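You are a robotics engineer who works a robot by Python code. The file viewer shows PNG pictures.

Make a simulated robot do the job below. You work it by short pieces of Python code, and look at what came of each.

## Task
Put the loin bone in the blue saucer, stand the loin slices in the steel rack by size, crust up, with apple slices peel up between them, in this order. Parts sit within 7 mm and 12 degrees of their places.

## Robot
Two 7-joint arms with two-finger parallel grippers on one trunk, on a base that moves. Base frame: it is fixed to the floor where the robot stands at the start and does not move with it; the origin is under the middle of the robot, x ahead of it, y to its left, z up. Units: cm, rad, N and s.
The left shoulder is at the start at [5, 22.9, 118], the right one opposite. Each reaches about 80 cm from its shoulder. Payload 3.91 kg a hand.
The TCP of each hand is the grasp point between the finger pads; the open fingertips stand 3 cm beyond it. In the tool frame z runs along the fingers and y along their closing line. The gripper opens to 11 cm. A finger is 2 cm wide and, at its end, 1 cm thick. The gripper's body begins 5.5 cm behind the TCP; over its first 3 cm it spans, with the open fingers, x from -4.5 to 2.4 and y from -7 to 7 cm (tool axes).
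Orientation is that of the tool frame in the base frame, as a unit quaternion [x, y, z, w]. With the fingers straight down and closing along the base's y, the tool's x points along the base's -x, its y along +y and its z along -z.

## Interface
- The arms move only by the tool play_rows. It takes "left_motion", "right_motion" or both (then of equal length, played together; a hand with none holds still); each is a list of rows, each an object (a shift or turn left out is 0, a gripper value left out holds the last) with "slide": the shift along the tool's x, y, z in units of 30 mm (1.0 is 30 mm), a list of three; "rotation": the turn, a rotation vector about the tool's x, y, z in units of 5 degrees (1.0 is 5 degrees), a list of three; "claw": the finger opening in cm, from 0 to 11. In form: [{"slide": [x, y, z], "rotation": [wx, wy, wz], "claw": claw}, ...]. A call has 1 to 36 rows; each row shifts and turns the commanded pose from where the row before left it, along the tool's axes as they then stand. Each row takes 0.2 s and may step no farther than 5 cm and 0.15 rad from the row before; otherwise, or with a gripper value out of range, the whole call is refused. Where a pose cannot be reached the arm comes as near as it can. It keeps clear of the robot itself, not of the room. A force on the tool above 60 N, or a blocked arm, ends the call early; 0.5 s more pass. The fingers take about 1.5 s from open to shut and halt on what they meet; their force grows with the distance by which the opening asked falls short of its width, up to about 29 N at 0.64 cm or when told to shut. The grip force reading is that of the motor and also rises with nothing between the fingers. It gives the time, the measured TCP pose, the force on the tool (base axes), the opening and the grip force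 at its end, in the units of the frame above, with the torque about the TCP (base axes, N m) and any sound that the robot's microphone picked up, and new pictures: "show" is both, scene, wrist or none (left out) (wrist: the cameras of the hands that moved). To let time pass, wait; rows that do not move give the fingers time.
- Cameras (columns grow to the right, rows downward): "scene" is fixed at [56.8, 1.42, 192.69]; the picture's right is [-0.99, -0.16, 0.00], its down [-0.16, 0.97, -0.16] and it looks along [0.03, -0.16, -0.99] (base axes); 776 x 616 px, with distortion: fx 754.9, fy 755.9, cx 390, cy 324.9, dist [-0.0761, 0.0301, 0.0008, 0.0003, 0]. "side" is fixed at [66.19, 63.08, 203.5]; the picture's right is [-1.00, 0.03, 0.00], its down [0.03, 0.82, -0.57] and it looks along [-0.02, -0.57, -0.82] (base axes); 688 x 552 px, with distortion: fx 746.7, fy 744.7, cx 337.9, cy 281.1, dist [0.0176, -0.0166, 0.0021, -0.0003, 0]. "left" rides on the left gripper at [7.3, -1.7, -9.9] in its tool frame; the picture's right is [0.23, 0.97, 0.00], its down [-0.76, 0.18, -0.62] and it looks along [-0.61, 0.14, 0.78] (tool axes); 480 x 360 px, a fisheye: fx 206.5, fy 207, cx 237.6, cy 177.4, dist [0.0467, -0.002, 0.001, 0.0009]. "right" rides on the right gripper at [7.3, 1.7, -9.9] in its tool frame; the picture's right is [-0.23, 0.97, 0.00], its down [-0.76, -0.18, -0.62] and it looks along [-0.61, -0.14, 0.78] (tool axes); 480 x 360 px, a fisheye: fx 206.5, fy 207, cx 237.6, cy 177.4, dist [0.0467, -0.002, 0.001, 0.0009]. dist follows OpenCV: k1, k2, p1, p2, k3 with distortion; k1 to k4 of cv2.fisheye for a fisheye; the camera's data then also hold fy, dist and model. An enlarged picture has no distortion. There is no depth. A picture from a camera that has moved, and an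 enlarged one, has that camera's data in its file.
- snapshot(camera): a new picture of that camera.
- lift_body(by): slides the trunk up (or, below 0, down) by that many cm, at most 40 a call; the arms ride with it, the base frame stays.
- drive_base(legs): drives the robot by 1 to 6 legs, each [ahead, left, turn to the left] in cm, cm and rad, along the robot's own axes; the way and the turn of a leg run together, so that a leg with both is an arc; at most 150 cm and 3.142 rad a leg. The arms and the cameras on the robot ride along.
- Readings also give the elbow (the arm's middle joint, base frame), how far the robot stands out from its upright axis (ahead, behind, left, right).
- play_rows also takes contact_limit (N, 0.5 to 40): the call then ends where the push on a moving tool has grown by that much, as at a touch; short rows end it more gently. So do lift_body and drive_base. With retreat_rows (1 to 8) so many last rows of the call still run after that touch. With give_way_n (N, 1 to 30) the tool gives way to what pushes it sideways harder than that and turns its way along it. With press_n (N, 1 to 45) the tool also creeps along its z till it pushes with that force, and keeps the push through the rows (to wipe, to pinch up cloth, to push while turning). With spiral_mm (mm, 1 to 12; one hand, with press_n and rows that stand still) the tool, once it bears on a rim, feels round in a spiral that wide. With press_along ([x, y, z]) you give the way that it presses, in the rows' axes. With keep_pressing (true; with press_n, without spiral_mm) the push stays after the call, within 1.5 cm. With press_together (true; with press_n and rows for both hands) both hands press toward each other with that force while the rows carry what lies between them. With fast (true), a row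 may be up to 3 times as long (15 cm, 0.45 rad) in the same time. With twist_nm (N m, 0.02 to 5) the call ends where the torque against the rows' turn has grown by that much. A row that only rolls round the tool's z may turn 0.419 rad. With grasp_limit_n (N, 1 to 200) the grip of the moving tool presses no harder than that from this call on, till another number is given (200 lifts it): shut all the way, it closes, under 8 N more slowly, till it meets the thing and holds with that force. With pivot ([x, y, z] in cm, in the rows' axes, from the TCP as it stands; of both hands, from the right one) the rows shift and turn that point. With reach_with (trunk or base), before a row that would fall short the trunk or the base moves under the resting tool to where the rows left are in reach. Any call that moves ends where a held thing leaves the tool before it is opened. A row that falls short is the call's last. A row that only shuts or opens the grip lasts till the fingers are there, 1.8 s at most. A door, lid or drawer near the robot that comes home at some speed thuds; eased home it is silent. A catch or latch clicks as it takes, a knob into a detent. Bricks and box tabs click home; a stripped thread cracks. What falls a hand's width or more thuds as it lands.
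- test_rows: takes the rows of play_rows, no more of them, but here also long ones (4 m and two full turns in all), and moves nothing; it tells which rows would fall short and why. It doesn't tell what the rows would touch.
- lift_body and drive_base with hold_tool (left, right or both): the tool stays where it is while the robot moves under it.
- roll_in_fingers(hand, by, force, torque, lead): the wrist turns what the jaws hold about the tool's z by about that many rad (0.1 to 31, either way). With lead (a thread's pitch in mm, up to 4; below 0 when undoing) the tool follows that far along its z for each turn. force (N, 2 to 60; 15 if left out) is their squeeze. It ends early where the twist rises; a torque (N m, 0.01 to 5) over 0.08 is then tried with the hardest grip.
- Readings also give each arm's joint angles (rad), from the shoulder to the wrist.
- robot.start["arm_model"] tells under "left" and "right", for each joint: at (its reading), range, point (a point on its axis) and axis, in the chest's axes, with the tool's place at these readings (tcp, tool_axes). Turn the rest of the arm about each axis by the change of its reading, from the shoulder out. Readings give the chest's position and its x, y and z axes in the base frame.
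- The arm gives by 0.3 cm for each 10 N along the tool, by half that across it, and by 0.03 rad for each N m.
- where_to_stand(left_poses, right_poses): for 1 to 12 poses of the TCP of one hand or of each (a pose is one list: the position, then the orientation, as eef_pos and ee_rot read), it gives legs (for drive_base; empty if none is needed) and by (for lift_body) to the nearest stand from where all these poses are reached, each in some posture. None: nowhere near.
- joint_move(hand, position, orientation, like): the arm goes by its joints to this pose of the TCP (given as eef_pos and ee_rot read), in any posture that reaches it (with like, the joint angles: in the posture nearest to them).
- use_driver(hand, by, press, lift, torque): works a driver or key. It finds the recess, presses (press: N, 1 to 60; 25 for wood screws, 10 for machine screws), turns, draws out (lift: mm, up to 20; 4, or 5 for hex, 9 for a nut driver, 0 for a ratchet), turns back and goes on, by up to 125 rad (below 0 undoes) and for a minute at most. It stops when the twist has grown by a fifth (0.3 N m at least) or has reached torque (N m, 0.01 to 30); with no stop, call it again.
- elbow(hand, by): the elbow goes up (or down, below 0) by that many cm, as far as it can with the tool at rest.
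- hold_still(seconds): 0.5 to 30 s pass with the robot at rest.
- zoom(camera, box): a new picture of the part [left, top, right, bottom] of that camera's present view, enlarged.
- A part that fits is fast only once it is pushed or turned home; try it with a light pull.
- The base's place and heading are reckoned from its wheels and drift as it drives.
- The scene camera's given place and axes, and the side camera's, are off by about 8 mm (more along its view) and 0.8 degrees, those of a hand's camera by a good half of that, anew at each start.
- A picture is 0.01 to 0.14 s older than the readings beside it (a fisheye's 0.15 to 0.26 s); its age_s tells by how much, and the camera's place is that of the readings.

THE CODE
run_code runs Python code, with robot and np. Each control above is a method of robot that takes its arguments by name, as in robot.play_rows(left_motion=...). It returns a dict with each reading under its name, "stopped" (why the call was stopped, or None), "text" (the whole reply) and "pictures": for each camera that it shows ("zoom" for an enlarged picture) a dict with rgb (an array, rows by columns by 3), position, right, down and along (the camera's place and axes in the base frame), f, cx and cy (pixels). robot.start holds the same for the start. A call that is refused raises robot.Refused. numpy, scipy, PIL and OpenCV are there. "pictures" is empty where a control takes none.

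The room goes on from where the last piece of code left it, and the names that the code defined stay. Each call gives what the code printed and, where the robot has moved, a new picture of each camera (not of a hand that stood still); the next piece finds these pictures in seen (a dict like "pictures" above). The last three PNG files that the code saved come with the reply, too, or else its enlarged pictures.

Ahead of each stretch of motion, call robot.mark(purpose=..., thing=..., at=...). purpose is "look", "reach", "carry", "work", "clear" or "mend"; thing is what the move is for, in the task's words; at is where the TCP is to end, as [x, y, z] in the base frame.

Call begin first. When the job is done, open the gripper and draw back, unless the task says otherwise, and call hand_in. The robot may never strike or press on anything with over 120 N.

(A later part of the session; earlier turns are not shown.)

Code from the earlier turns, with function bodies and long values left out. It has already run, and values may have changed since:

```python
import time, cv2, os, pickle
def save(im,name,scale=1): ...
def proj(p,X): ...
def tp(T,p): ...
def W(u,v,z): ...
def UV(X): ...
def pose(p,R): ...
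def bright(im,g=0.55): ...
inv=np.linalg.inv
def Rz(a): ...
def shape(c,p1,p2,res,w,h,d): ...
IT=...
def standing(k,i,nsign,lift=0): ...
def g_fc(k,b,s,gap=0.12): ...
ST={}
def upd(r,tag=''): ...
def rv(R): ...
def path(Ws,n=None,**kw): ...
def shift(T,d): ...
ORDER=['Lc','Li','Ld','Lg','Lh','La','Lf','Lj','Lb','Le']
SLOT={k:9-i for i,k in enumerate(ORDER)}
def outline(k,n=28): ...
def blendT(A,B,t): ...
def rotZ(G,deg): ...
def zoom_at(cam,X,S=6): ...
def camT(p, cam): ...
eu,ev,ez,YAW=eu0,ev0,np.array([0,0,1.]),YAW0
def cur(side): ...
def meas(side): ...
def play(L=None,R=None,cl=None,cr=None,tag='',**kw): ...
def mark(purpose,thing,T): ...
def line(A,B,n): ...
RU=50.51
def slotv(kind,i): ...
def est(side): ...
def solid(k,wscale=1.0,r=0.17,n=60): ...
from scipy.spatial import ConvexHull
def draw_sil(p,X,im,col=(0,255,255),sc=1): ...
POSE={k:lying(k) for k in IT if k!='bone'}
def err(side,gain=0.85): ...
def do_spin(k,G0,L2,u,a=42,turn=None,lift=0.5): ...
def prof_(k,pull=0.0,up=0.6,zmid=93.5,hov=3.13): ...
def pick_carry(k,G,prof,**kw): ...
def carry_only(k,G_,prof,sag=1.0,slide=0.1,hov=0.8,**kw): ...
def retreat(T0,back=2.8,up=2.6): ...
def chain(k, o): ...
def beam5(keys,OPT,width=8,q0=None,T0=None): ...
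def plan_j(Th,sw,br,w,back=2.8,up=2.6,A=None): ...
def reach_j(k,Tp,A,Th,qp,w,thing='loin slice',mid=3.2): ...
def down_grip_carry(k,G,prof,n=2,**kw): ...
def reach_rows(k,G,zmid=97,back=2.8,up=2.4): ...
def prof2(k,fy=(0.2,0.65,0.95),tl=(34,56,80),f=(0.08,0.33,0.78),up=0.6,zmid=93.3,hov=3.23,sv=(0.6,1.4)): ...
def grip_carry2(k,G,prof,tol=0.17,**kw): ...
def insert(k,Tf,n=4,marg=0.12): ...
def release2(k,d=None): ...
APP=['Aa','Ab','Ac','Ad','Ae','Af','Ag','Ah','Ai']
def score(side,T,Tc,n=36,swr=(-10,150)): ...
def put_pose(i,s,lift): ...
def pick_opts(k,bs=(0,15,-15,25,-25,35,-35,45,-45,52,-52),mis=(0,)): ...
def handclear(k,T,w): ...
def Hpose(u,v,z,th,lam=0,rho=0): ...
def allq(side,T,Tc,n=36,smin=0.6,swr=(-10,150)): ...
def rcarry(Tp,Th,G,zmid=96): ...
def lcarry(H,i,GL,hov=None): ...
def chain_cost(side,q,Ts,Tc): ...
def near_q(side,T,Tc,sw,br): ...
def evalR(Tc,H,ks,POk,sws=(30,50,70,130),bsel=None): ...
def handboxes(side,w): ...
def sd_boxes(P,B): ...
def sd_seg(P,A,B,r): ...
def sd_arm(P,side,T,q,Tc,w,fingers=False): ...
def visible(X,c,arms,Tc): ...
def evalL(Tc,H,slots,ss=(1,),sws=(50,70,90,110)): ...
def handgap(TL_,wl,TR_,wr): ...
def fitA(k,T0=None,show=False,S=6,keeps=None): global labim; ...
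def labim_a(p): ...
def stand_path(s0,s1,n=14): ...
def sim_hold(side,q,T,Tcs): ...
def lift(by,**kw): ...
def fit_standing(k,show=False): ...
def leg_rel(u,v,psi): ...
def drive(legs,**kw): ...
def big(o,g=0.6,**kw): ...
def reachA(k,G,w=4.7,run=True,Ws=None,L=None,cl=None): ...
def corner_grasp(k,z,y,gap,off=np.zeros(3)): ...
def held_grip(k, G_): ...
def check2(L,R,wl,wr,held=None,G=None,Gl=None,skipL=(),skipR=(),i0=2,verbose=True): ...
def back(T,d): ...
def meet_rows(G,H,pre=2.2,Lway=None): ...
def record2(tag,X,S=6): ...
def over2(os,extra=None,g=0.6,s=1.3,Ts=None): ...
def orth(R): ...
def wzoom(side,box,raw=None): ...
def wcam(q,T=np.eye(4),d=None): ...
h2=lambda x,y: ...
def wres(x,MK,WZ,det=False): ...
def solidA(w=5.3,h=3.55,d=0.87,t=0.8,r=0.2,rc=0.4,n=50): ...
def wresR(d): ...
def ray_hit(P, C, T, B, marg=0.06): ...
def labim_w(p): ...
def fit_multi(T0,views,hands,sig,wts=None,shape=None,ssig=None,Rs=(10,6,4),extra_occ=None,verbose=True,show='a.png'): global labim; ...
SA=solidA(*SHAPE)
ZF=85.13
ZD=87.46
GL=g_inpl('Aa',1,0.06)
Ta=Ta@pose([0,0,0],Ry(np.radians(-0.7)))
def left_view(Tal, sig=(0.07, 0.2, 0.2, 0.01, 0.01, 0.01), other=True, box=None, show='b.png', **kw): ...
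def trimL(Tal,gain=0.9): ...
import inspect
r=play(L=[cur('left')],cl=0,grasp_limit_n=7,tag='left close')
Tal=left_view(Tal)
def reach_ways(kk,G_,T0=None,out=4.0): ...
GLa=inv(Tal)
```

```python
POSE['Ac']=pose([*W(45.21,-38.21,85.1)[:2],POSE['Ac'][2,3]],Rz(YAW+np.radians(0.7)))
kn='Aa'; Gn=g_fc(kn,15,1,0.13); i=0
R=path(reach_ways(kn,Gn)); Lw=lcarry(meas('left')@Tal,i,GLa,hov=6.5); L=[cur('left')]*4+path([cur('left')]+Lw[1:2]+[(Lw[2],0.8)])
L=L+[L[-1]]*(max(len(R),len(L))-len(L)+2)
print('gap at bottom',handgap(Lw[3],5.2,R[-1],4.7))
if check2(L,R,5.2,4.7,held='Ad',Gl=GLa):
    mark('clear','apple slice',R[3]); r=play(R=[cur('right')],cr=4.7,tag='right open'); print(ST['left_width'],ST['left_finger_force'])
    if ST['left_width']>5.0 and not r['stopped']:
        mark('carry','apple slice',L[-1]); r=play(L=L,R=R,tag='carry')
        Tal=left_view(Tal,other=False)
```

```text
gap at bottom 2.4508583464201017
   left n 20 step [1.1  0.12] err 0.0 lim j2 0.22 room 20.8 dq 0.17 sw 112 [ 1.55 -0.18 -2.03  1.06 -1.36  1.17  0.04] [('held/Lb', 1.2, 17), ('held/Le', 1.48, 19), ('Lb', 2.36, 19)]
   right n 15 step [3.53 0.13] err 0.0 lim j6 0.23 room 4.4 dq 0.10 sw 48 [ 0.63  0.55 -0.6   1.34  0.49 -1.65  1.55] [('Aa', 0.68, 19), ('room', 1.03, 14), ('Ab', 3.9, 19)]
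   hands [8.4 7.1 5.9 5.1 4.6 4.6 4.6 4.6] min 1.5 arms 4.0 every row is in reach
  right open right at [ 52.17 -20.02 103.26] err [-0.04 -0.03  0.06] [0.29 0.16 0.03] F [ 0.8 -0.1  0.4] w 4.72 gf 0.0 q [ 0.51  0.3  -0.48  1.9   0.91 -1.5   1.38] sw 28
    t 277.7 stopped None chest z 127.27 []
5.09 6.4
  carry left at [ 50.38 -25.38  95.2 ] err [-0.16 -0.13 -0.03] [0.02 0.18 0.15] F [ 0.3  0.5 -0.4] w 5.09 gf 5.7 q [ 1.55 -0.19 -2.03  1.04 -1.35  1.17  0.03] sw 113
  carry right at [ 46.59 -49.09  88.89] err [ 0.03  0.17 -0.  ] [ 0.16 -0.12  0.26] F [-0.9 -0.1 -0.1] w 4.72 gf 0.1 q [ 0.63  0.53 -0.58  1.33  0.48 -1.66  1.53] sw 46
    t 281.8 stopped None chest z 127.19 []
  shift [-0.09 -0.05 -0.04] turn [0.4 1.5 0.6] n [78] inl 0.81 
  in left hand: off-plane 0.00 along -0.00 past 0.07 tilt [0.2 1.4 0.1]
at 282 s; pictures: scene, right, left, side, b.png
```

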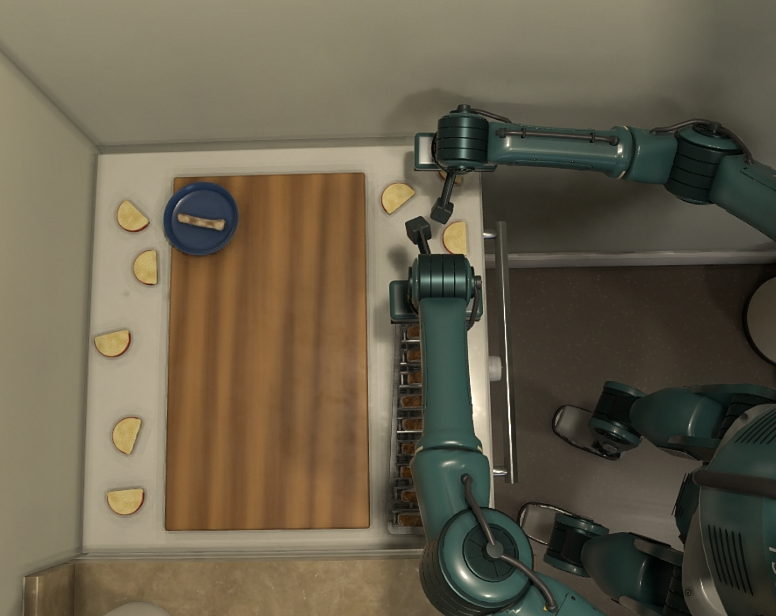

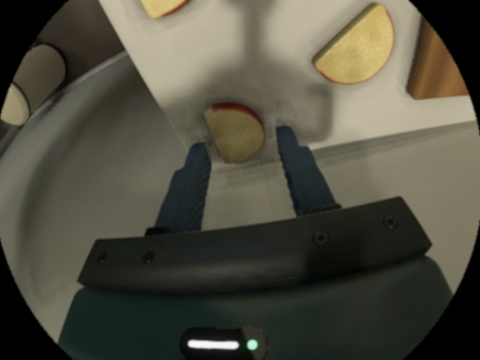

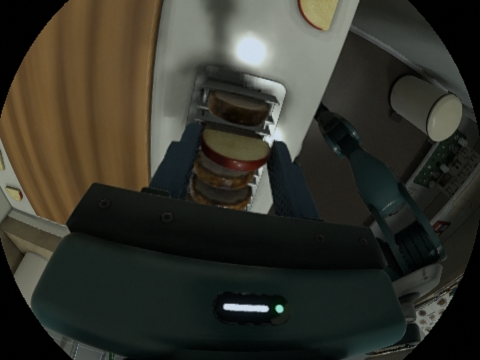

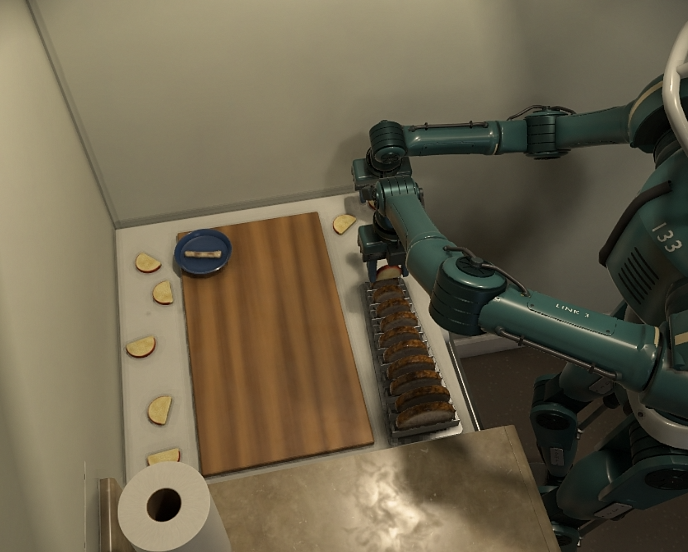

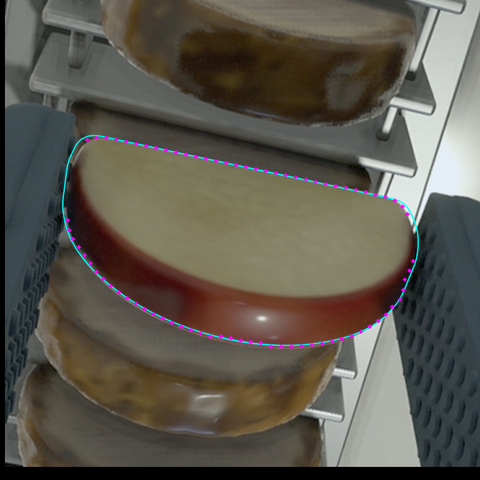

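```python
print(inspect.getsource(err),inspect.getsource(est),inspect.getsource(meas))
def rack_lines(i):
    v=slotv('A',i); out=[]
    for dv in(-0.525-0.25-1.65-0.25,-0.525-0.25-1.65,-0.525-0.25,-0.525,0.525,0.775):
        out.append(np.array([W(RU+u,v+dv,ZD) for u in np.linspace(-3.3,3.3,9)]))
    return out
def wrist_rack(i,box=(185,60,295,170),name='a.png',Tal=None,raw=None):
    q=wzoom('left',list(box)); p=wcam(q,meas('left')); sc=2.0
    im=cv2.resize(bright(q['rgb'],0.6),None,fx=sc,fy=sc,interpolation=cv2.INTER_CUBIC); im0=im.copy()
    for Ln in rack_lines(i):
        uv=proj(p,Ln)*sc+(sc-1)/2
        for x in uv: cv2.circle(im,tuple(np.round(x*16).astype(int)),24,(255,0,0),-1,cv2.LINE_AA,4)
    for kk in (ORDER[9-i],ORDER[8-i]): draw_sil(p,tp(POSE[kk],solid(kk)),im,sc=sc)
    save(np.hstack([im0,im]),name); return p
p=wrist_rack(0)
c=W(RU,-25.3,91); V=camT(zoom_at('side',c,6),'side'); im=cv2.resize(bright(V['rgb'],0.55),None,fx=1.3,fy=1.3,interpolation=cv2.INTER_CUBIC); im0=im.copy()
draw_sil(V,tp(meas('left')@Tal,SA),im,sc=1.3)
for kk in('Le','Lb'): draw_sil(V,tp(POSE[kk],solid(kk)),im,sc=1.3)
save(np.hstack([im0,im]),'c.png')
```

```text
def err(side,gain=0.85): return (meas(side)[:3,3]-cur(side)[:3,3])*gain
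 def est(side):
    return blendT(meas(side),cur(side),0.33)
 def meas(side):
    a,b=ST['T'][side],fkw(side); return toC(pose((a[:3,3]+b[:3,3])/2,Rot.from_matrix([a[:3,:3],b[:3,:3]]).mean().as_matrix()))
at 282 s; pictures: a.png, c.png
```

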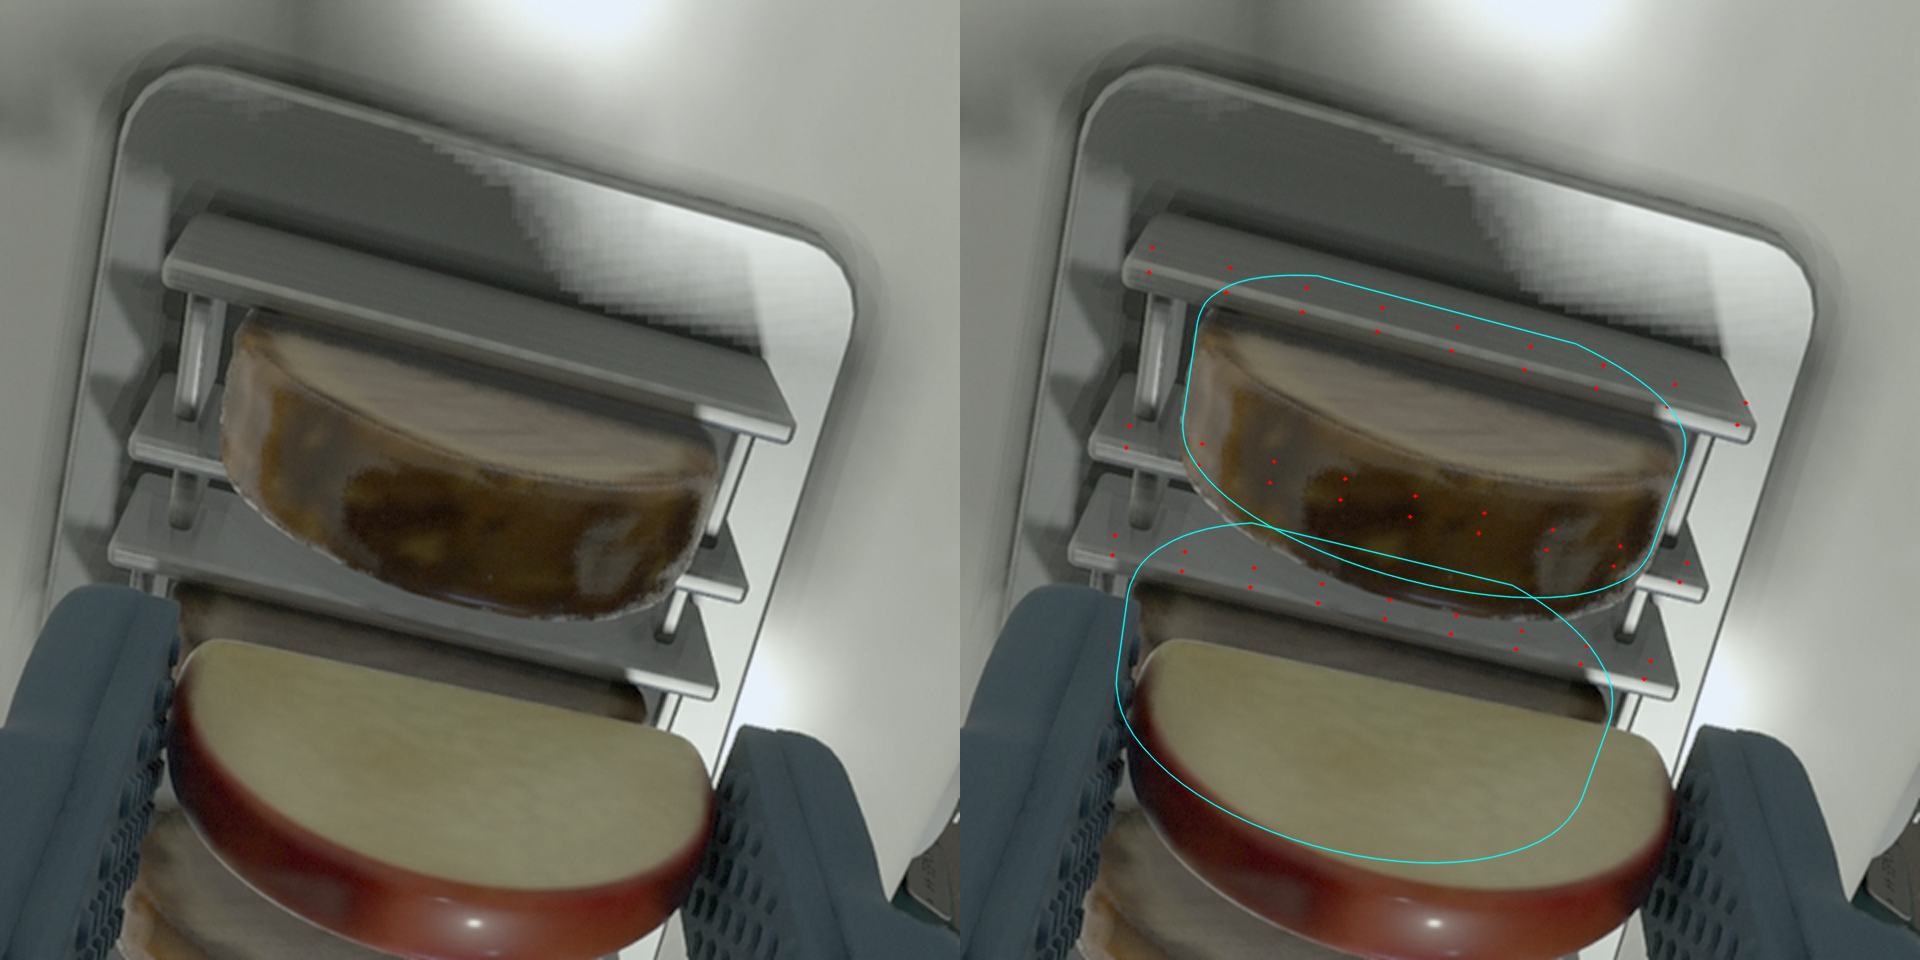

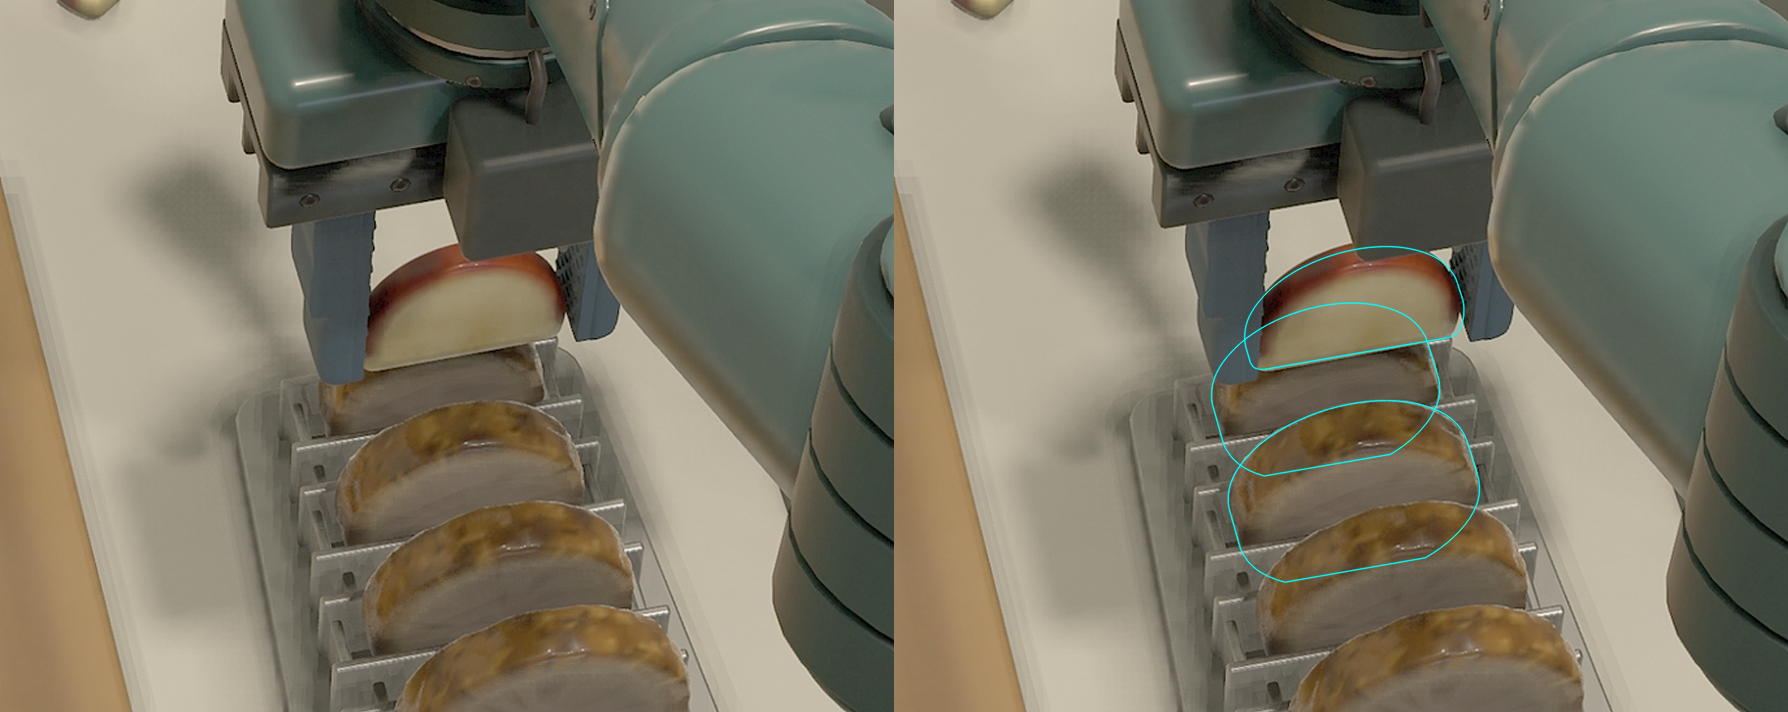

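```python
def rack_top(i,Tal,box=(185,85,300,195),name='a.png',z=None,s=110):
    z=ZD if z is None else z
    q=wzoom('left',list(box)); T=meas('left'); p=wcam(q,T); v0=slotv('A',i); us=np.arange(-4.6*s,4.6*s)/s; vs=np.arange(-3.4*s,1.6*s)/s
    Ug,Vg=np.meshgrid(RU-us,v0+vs); P=W(0,0,z)+Ug.reshape(-1,1)*eu+Vg.reshape(-1,1)*ev; uv=proj(p,P).reshape(*Ug.shape,2).astype(np.float32)
    im=cv2.remap(bright(q['rgb'],0.6),uv[...,0],uv[...,1],cv2.INTER_CUBIC)
    for dv in(-2.675,-2.425,-0.775,-0.525,0.525,0.775):
        y=(dv+3.4)*s
        for x in np.arange(10,im.shape[1],40): cv2.line(im,(int(x*16),int(y*16)),(int((x+10)*16),int(y*16)),(255,0,0),1,cv2.LINE_AA,4)
    for u in(-2.9,2.9): cv2.line(im,(int((u+4.6)*s),int(2.9*s)),(int((u+4.6)*s),int(3.9*s)),(255,0,0),1)
    A=UV(tp(T@Tal,SA[SA[:,0]<-0.3])); h=A[ConvexHull(A[:,:2]).vertices]; cv2.polylines(im,[np.round(np.c_[(RU-h[:,0]+4.6)*s,(h[:,1]-v0+3.4)*s]*16).astype(np.int32)],True,(0,255,0),1,cv2.LINE_AA,4)
    save(im,name); c=UV(tp(T@Tal,np.array([[-IT['Aa']['d'],0,0]]))[0]); print('  flat side: du %.2f dv %.2f lift %.2f'%(c[0]-RU,c[1]-v0,c[2]-ZF),'tilt',np.degrees(UV(rv((T@Tal)[:3,:3]@standing('Aa',i,-1)[:3,:3].T))).round(1))
def lower(i,lift,n,dv=0,du=0,cl=3,gain=0.85,still=2,tag='lower'):
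    Tg=shift(standing('Aa',i,-1,lift)@GLa,ev*dv+eu*du-err('left',gain)); mark('carry','apple slice',Tg)
    return play(L=line(cur('left'),Tg,n)+[Tg]*still,tag=tag,contact_limit=cl)
rack_top(0,Tal,box=(185,60,295,170),name='c.png')
GLa=pose([2.87,0,0],GL[:3,:3]); GLa[2,3]=0; Tal=inv(GLa)
r=lower(0,3.7,3,dv=0.05)
Tal=left_view(Tal,other=False); rack_top(0,Tal)
```

```text
flat side: du -0.11 dv -0.11 lift 6.38 tilt [-1.5 -0.4  0.6]
  lower left at [ 50.52 -25.27  92.43] err [-0.12 -0.13 -0.05] [-0.16 -0.05  0.21] F [ 0.5 -0.2  0.1] w 5.09 gf 6.1 q [ 1.49 -0.21 -2.06  0.99 -1.37  1.14 -0.  ] sw 112
    t 283.5 stopped None chest z 127.19 []
  shift [-0.07 -0.02 -0.02] turn [0.2 0.9 0.5] n [79] inl 0.80 
  in left hand: off-plane -0.02 along -0.02 past 0.06 tilt [ 0.5  0.9 -0.2]
  flat side: du 0.04 dv 0.03 lift 3.60 tilt [-1.1 -0.6  0.4]
at 284 s; pictures: scene, left, side, c.png, b.png, a.png
```

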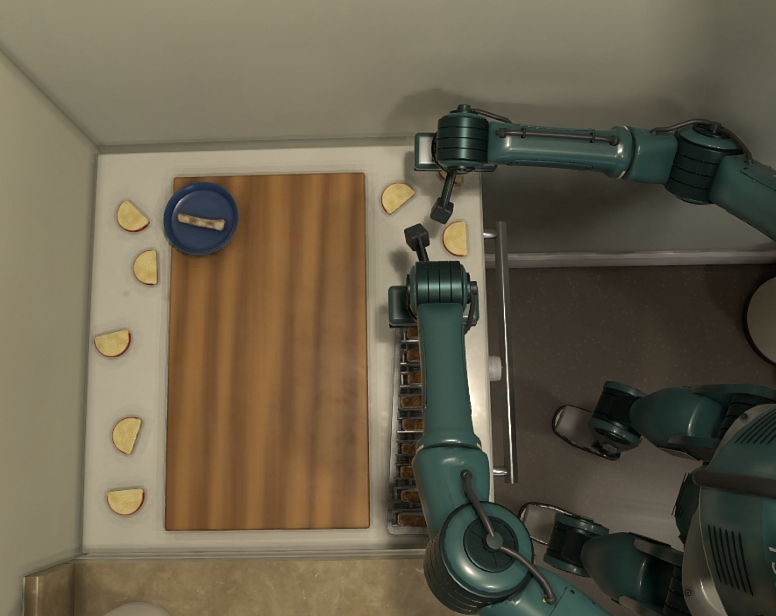

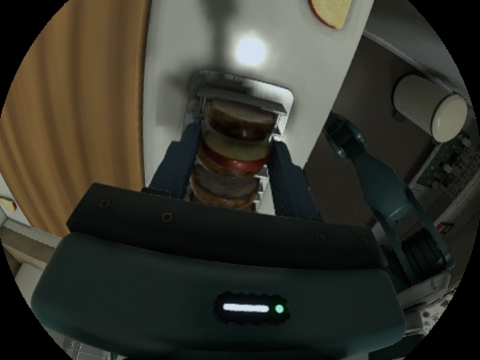

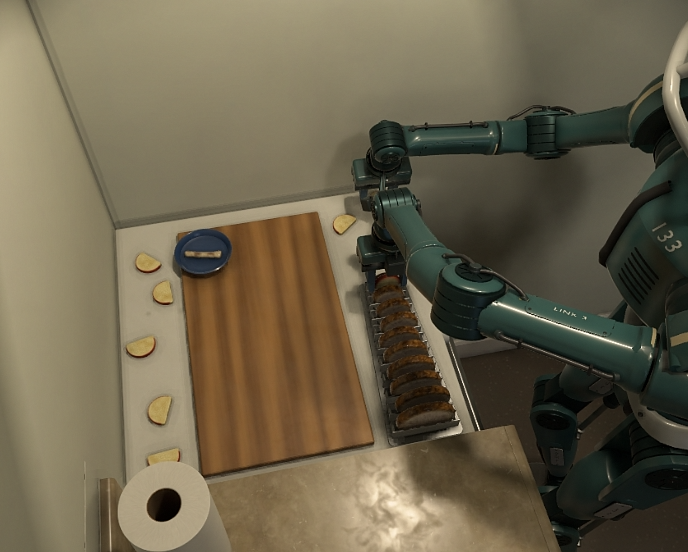

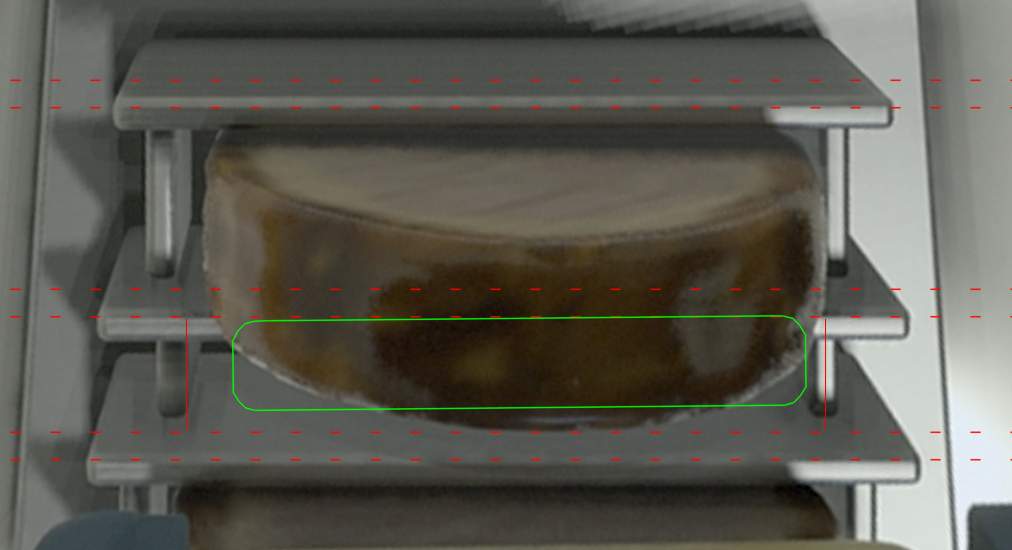

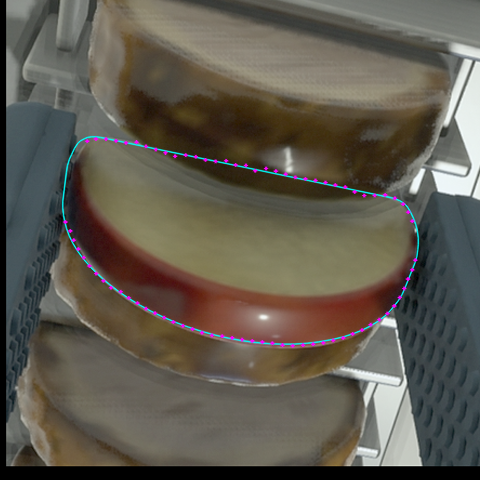

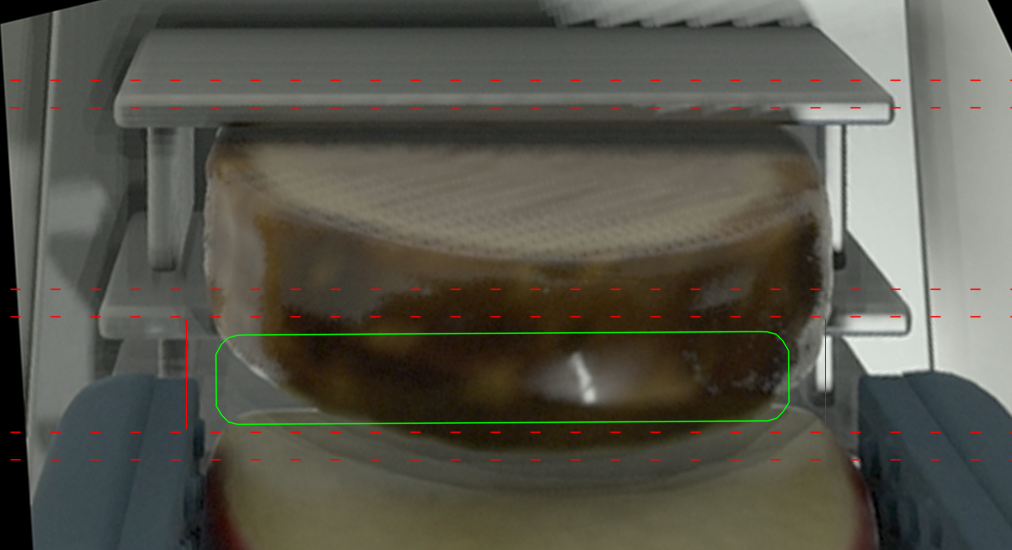

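```python
r=lower(0,2.0,4,dv=0.12,du=0.03,cl=3,gain=1.0)
if r['stopped']: upd(robot.hold_still(seconds=0.5))
print(UV(ST['left_contact_force']))
Tal=left_view(Tal,other=False); rack_top(0,Tal)
def side_look(i,Tal=None,z=89.5,name='c.png'):
    c=W(RU,slotv('A',i),z); V=camT(zoom_at('side',c,6),'side'); im=cv2.resize(bright(V['rgb'],0.55),None,fx=1.3,fy=1.3,interpolation=cv2.INTER_CUBIC); im0=im.copy()
    if Tal is not None: draw_sil(V,tp(meas('left')@Tal,SA),im,sc=1.3)
    for kk in (ORDER[9-i],ORDER[8-i]): draw_sil(V,tp(POSE[kk],solid(kk)),im,sc=1.3)
    save(np.hstack([im0,im]),name)
side_look(0,Tal)
```

```text
lower left at [ 50.57 -25.27  92.11] err [-0.09 -0.22  1.3 ] [-0.16 -0.12  0.15] F [-0.1  0.   0.2] w 5.09 gf 6.1 q [ 1.48 -0.21 -2.06  0.98 -1.37  1.13 -0.01] sw 112
    t 284.6 stopped stopped in row 3 (left hand): the force on the tool changed by as much as was asked; the commanded pose now lies on the row's line, as far along as the tool got chest z 127.19 ["stopped in row 3 (left hand): the force on the tool changed by as much as was asked; the commanded pose now lies on the row's line, as far along as the tool got"]
[-0.132 -0.18   0.5  ]
  shift [-0.03  0.02 -0.01] turn [0.2 0.7 0.6] n [79] inl 0.77 
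  in left hand: off-plane -0.03 along -0.00 past 0.03 tilt [ 1.1  1.6 -0.4]
  flat side: du 0.20 dv 0.03 lift 3.24 tilt [-1.7 -1.2  0.5]
at 285 s; pictures: scene, left, side, b.png, a.png, c.png
```

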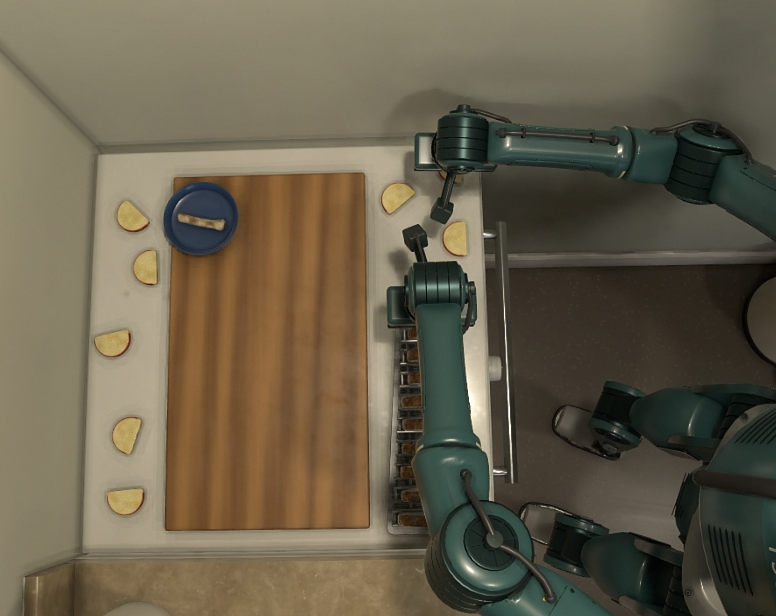

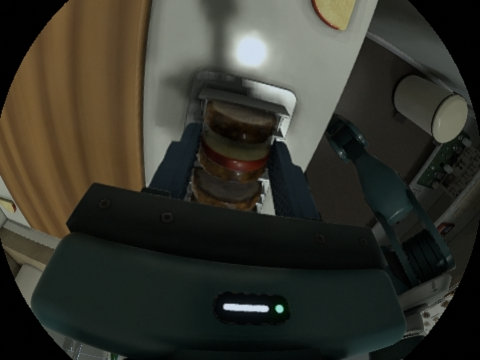

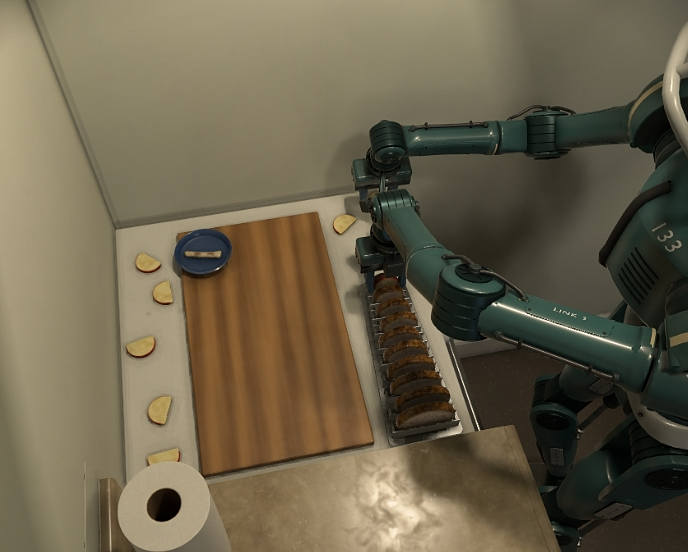

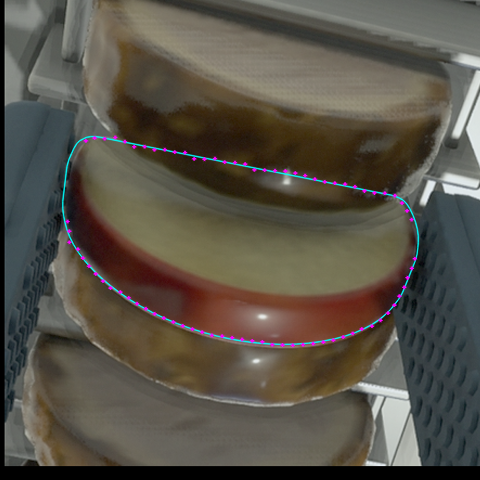

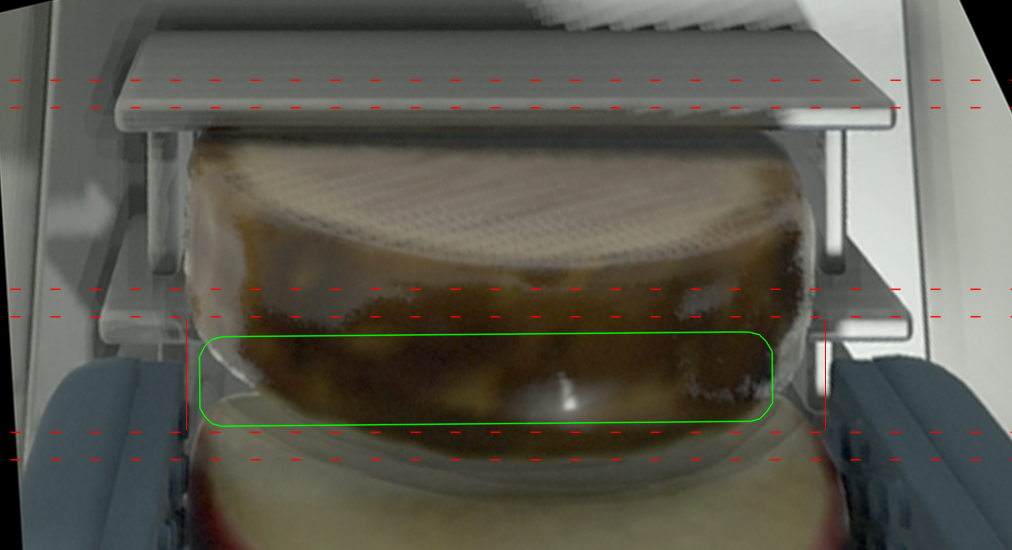

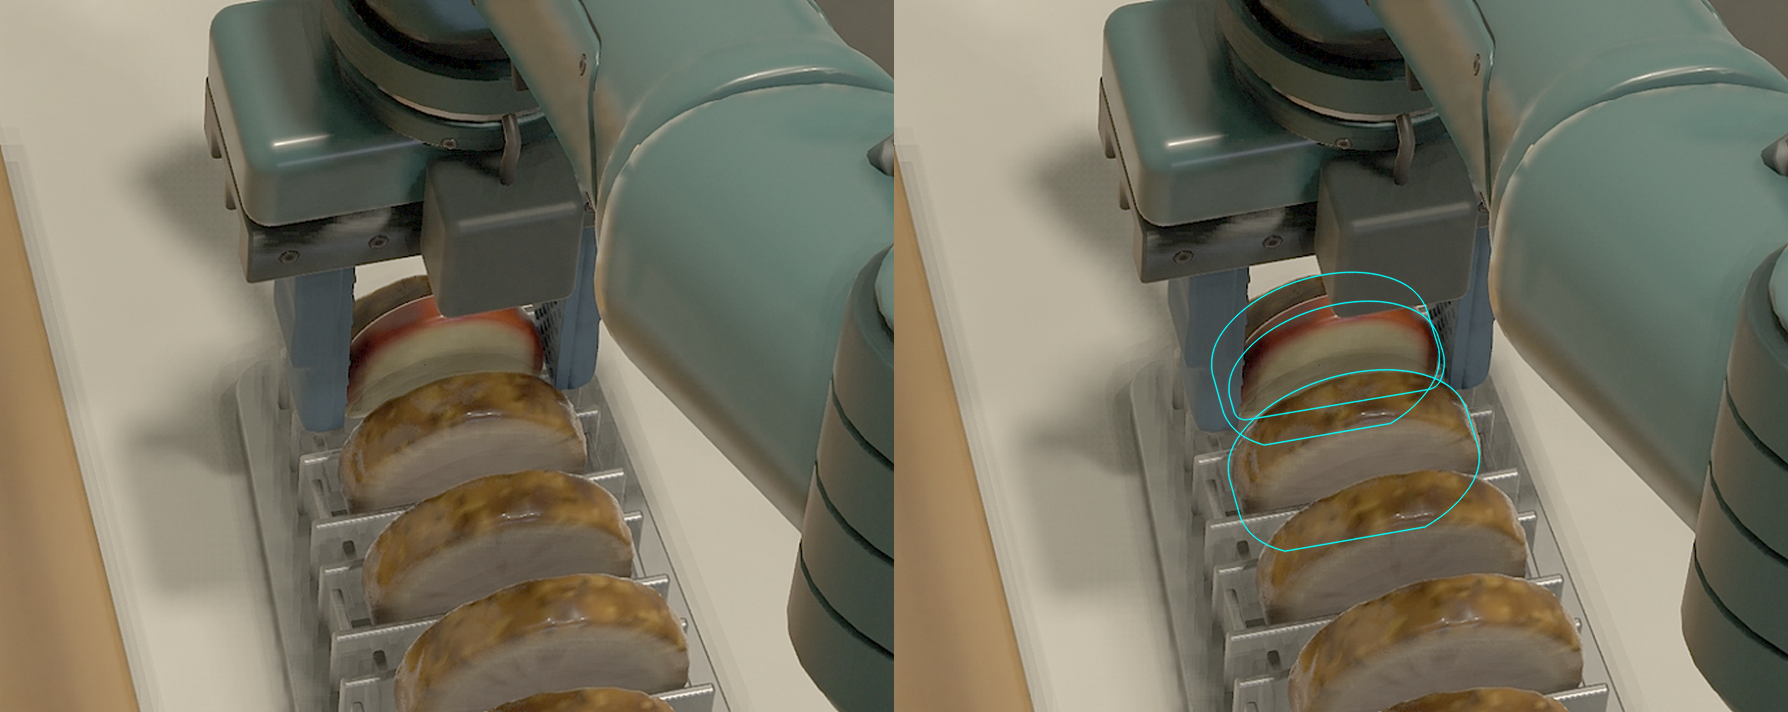

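```python
Tal=inv(GLa)
def rel(i,Tal=None):
    T=meas('left'); c=UV(tp(T@(inv(GLa) if Tal is None else Tal),np.array([[-IT['Aa']['d'],0,0]]))[0]); return np.array([c[0]-RU,c[1]-slotv('A',i),c[2]-ZF])
print(rel(0), UV(cur('left')[:3,3]-meas('left')[:3,3]))
T0=cur('left'); T1=shift(T0,ev*0.22+ez*0.05); T2=shift(T1,-ez*0.45); T3=shift(T1,-ez*0.85)
mark('carry','apple slice',T3)
r=play(L=[T1,T1,T2,T3,T3,T3],tag='wedge',contact_limit=4)
if r['stopped']: upd(robot.hold_still(seconds=0.5))
print(rel(0),UV(ST['left_contact_force']))
Tal=left_view(Tal,other=False); rack_top(0,Tal); side_look(0,Tal)
```

```text
[0.179 0.028 3.346] [-0.112 -0.008  0.005]
  wedge left at [ 50.62 -24.95  91.8 ] err [0.05 0.1  0.49] [-0.05 -0.    0.05] F [ 0.7 -0.1  0.9] w 5.09 gf 5.7 q [ 1.48 -0.2  -2.06  0.99 -1.38  1.13 -0.  ] sw 112
    t 286.6 stopped stopped in row 4 (left hand): the force on the tool changed by as much as was asked; the commanded pose now lies on the row's line, as far along as the tool got chest z 127.19 ["stopped in row 4 (left hand): the force on the tool changed by as much as was asked; the commanded pose now lies on the row's line, as far along as the tool got"]
[0.122 0.329 3.048] [ 0.671 -0.825  0.6  ]
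  shift [-0.09 -0.02 -0.09] turn [-0.4  1.1 -0. ] n [77] inl 0.75 
  in left hand: off-plane -0.09 along -0.02 past 0.04 tilt [-0.   1.1  0.4]
  flat side: du 0.14 dv 0.40 lift 2.96 tilt [-1.3 -0.1 -0.2]
at 287 s; pictures: scene, side, b.png, a.png, c.png
```

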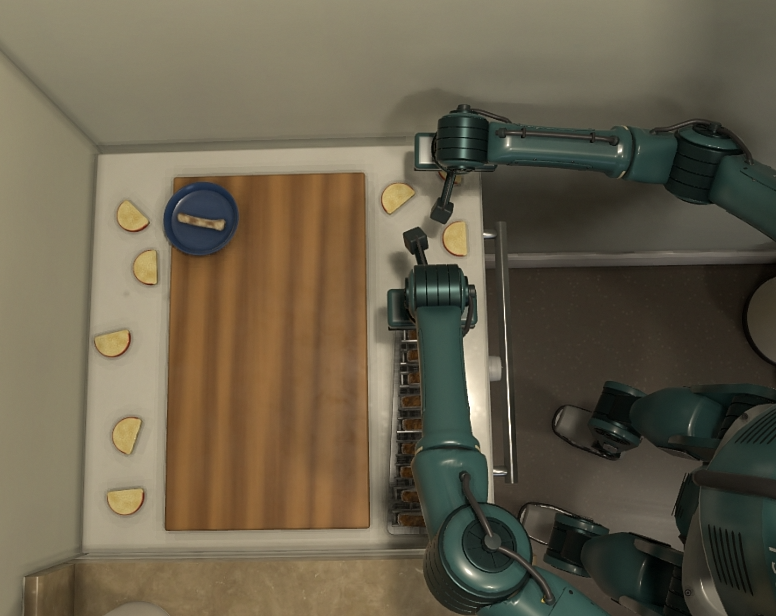

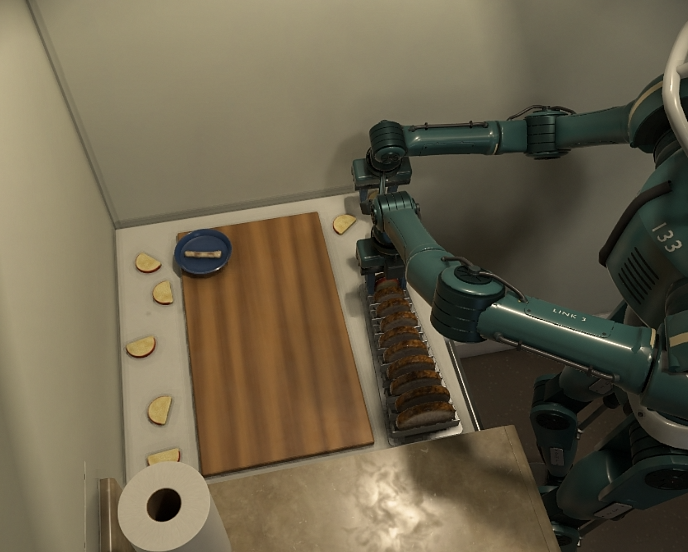

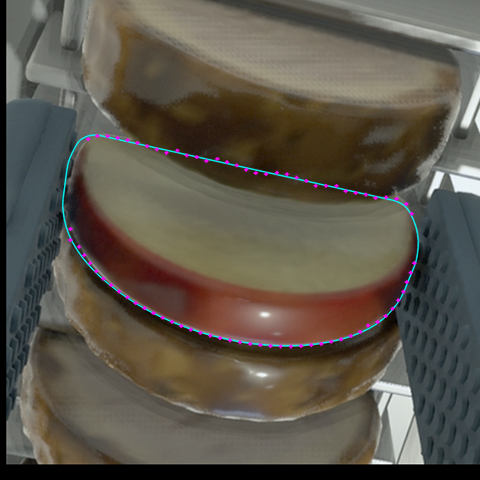

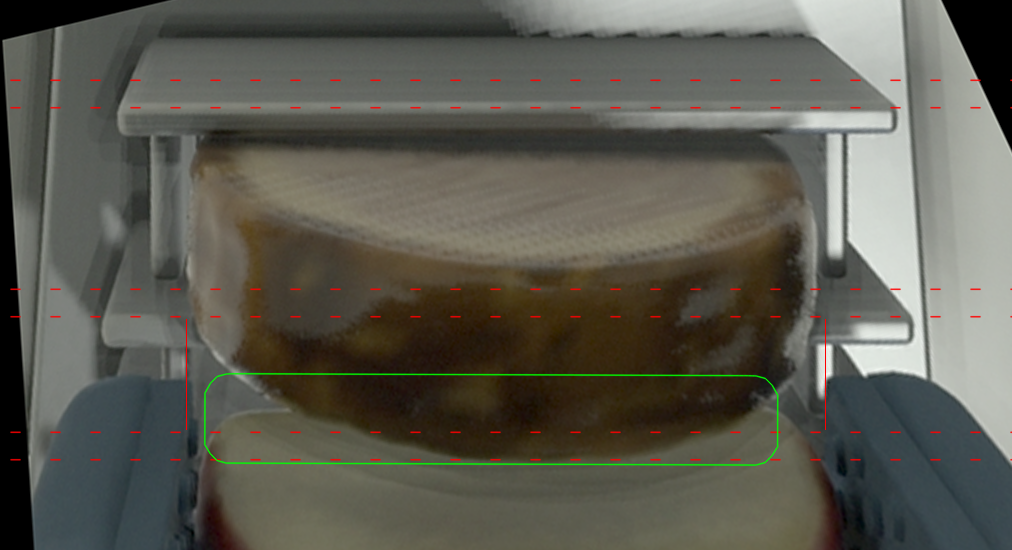

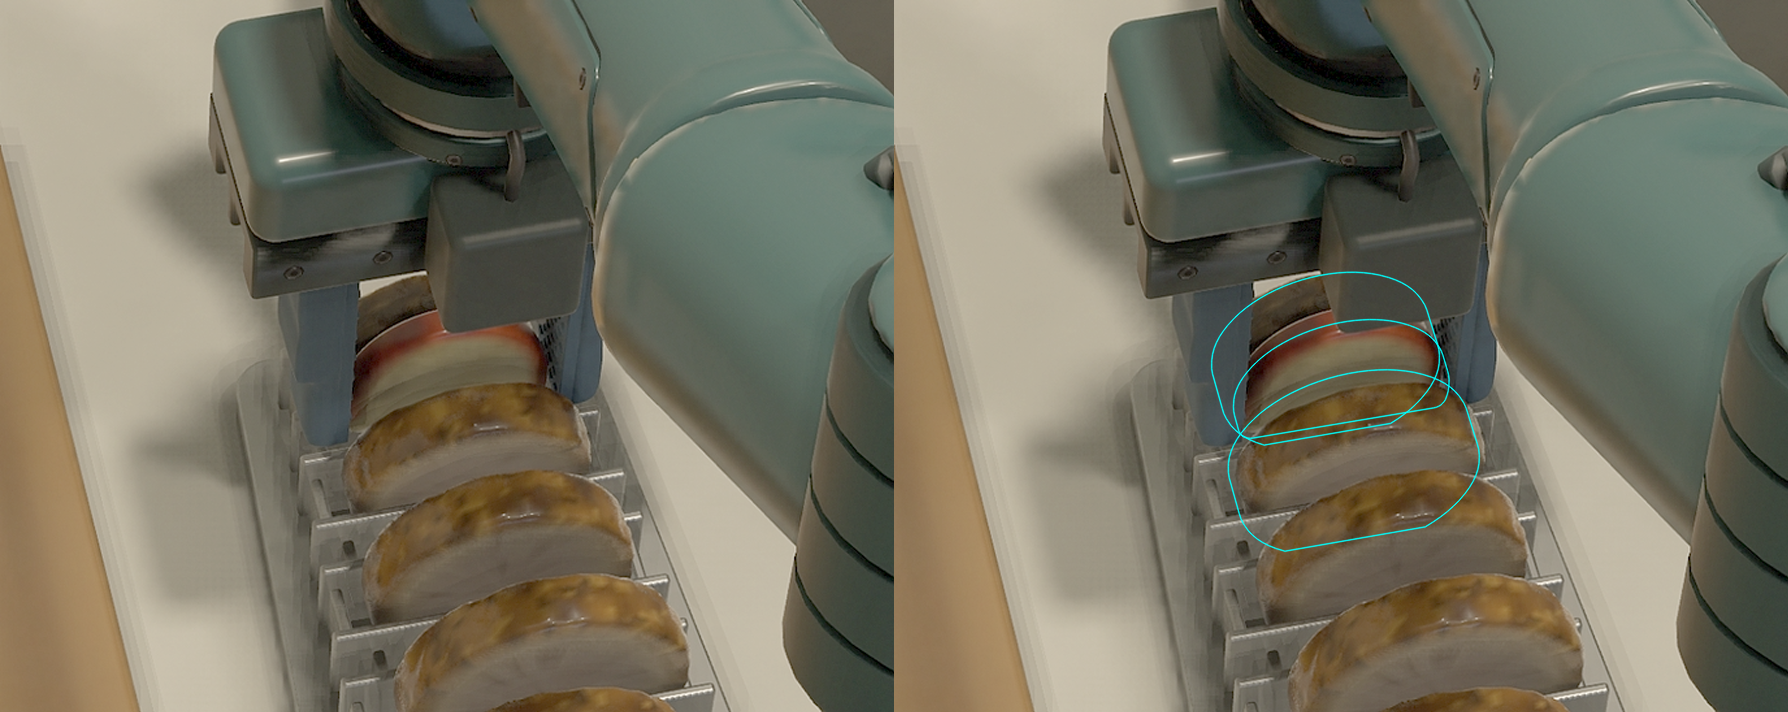

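```python
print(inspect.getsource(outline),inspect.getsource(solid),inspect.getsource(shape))
for kk in ORDER[::-1]: print(kk,{a:(round(float(b),2) if np.isscalar(b) else None) for a,b in IT[kk].items()},(UV(POSE[kk][:3,3])-[RU,slotv('L',SLOT[kk]),ZF]).round(2))
def rim(kk,u):
    P=UV(tp(POSE[kk],solid(kk))); h=P[ConvexHull(P[:,[0,2]]).vertices][:,[0,2]]; best=-9
    for a,b in zip(h,np.roll(h,-1,0)):
        if (a[0]-u)*(b[0]-u)<=0 and a[0]!=b[0]: best=max(best,a[1]+(u-a[0])/(b[0]-a[0])*(b[1]-a[1]))
    return best-ZF
for kk in ORDER[::-1]: print(kk,[round(rim(kk,RU+u),2) for u in(-2.7,-2.55,-2.4,2.4,2.55,2.7)])
T=meas('left'); print('tips',(UV(tp(T,np.array([[0,2.545,3],[0,-2.545,3]])))-[RU,slotv('A',0),ZF]).round(2))
q=wzoom('left',[185,95,295,185]); p=wcam(q,T); sc=2.4
im=cv2.resize(bright(q['rgb'],0.55),None,fx=sc,fy=sc,interpolation=cv2.INTER_CUBIC); save(im,'a.png')
V=camT(zoom_at('side',W(RU,-25,89),6),'side'); im=cv2.resize(bright(V['rgb'],0.5)[170:390,200:500],None,fx=5,fy=5,interpolation=cv2.INTER_CUBIC)
for s in(1,-1):
    P=tp(T,np.array([[-1,s*2.545,3],[1,s*2.545,3],[1,s*3.545,3],[-1,s*3.545,3]])); uv=(proj(V,P)-[200,170])*5+2
    cv2.polylines(im,[np.round(uv*16).astype(np.int32)],True,(255,0,0),1,cv2.LINE_AA,4)
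save(im,'c.png')
```

```text
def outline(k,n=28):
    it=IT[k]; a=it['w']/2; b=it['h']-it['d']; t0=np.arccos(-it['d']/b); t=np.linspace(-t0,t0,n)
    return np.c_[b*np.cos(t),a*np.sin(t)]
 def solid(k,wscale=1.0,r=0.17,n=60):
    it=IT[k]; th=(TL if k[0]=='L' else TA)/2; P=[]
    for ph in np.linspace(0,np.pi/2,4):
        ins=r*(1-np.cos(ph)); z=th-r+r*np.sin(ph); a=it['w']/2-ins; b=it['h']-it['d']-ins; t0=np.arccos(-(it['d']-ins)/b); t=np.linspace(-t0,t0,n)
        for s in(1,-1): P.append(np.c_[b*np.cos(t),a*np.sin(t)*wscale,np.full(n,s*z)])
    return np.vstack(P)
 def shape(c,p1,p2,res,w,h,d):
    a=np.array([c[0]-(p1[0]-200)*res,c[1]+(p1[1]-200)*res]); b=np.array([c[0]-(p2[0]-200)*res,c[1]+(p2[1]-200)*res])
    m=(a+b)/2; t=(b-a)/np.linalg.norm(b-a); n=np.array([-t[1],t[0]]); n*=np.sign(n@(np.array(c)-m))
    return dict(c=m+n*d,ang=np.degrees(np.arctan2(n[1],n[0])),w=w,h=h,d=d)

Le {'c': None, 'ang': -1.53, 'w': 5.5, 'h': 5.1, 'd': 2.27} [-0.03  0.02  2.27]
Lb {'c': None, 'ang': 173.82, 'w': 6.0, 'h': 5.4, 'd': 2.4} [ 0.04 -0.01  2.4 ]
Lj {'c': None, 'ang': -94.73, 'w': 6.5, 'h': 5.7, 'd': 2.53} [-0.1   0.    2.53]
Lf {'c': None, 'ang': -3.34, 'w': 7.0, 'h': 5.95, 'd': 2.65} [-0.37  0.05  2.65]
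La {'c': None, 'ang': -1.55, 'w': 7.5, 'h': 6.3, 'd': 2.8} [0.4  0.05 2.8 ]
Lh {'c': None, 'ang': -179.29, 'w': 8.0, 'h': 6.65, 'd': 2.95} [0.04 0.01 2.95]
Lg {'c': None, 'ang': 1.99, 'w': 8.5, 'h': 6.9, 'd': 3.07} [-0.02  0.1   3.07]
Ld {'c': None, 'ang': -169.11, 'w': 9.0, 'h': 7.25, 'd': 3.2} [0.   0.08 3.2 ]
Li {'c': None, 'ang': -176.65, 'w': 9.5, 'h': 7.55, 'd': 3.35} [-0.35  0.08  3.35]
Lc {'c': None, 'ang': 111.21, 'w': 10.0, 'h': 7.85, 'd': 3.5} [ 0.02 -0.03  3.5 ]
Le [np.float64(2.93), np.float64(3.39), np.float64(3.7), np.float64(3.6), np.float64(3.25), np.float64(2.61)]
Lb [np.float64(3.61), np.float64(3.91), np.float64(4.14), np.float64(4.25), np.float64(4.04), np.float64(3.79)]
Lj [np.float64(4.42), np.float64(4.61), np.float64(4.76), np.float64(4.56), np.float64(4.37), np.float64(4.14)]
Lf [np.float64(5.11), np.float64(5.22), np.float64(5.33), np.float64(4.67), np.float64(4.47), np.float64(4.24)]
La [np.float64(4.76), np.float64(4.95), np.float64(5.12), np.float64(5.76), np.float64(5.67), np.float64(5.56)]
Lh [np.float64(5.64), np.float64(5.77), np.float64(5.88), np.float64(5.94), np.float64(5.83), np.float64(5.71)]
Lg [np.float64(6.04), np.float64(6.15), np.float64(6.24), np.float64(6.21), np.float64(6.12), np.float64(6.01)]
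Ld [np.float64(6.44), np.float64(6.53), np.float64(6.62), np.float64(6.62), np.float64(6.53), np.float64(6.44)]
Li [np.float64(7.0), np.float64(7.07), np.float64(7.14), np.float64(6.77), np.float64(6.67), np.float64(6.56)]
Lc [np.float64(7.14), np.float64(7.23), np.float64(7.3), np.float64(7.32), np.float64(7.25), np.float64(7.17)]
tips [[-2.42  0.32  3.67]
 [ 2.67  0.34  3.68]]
at 287 s; pictures: a.png, c.png
```

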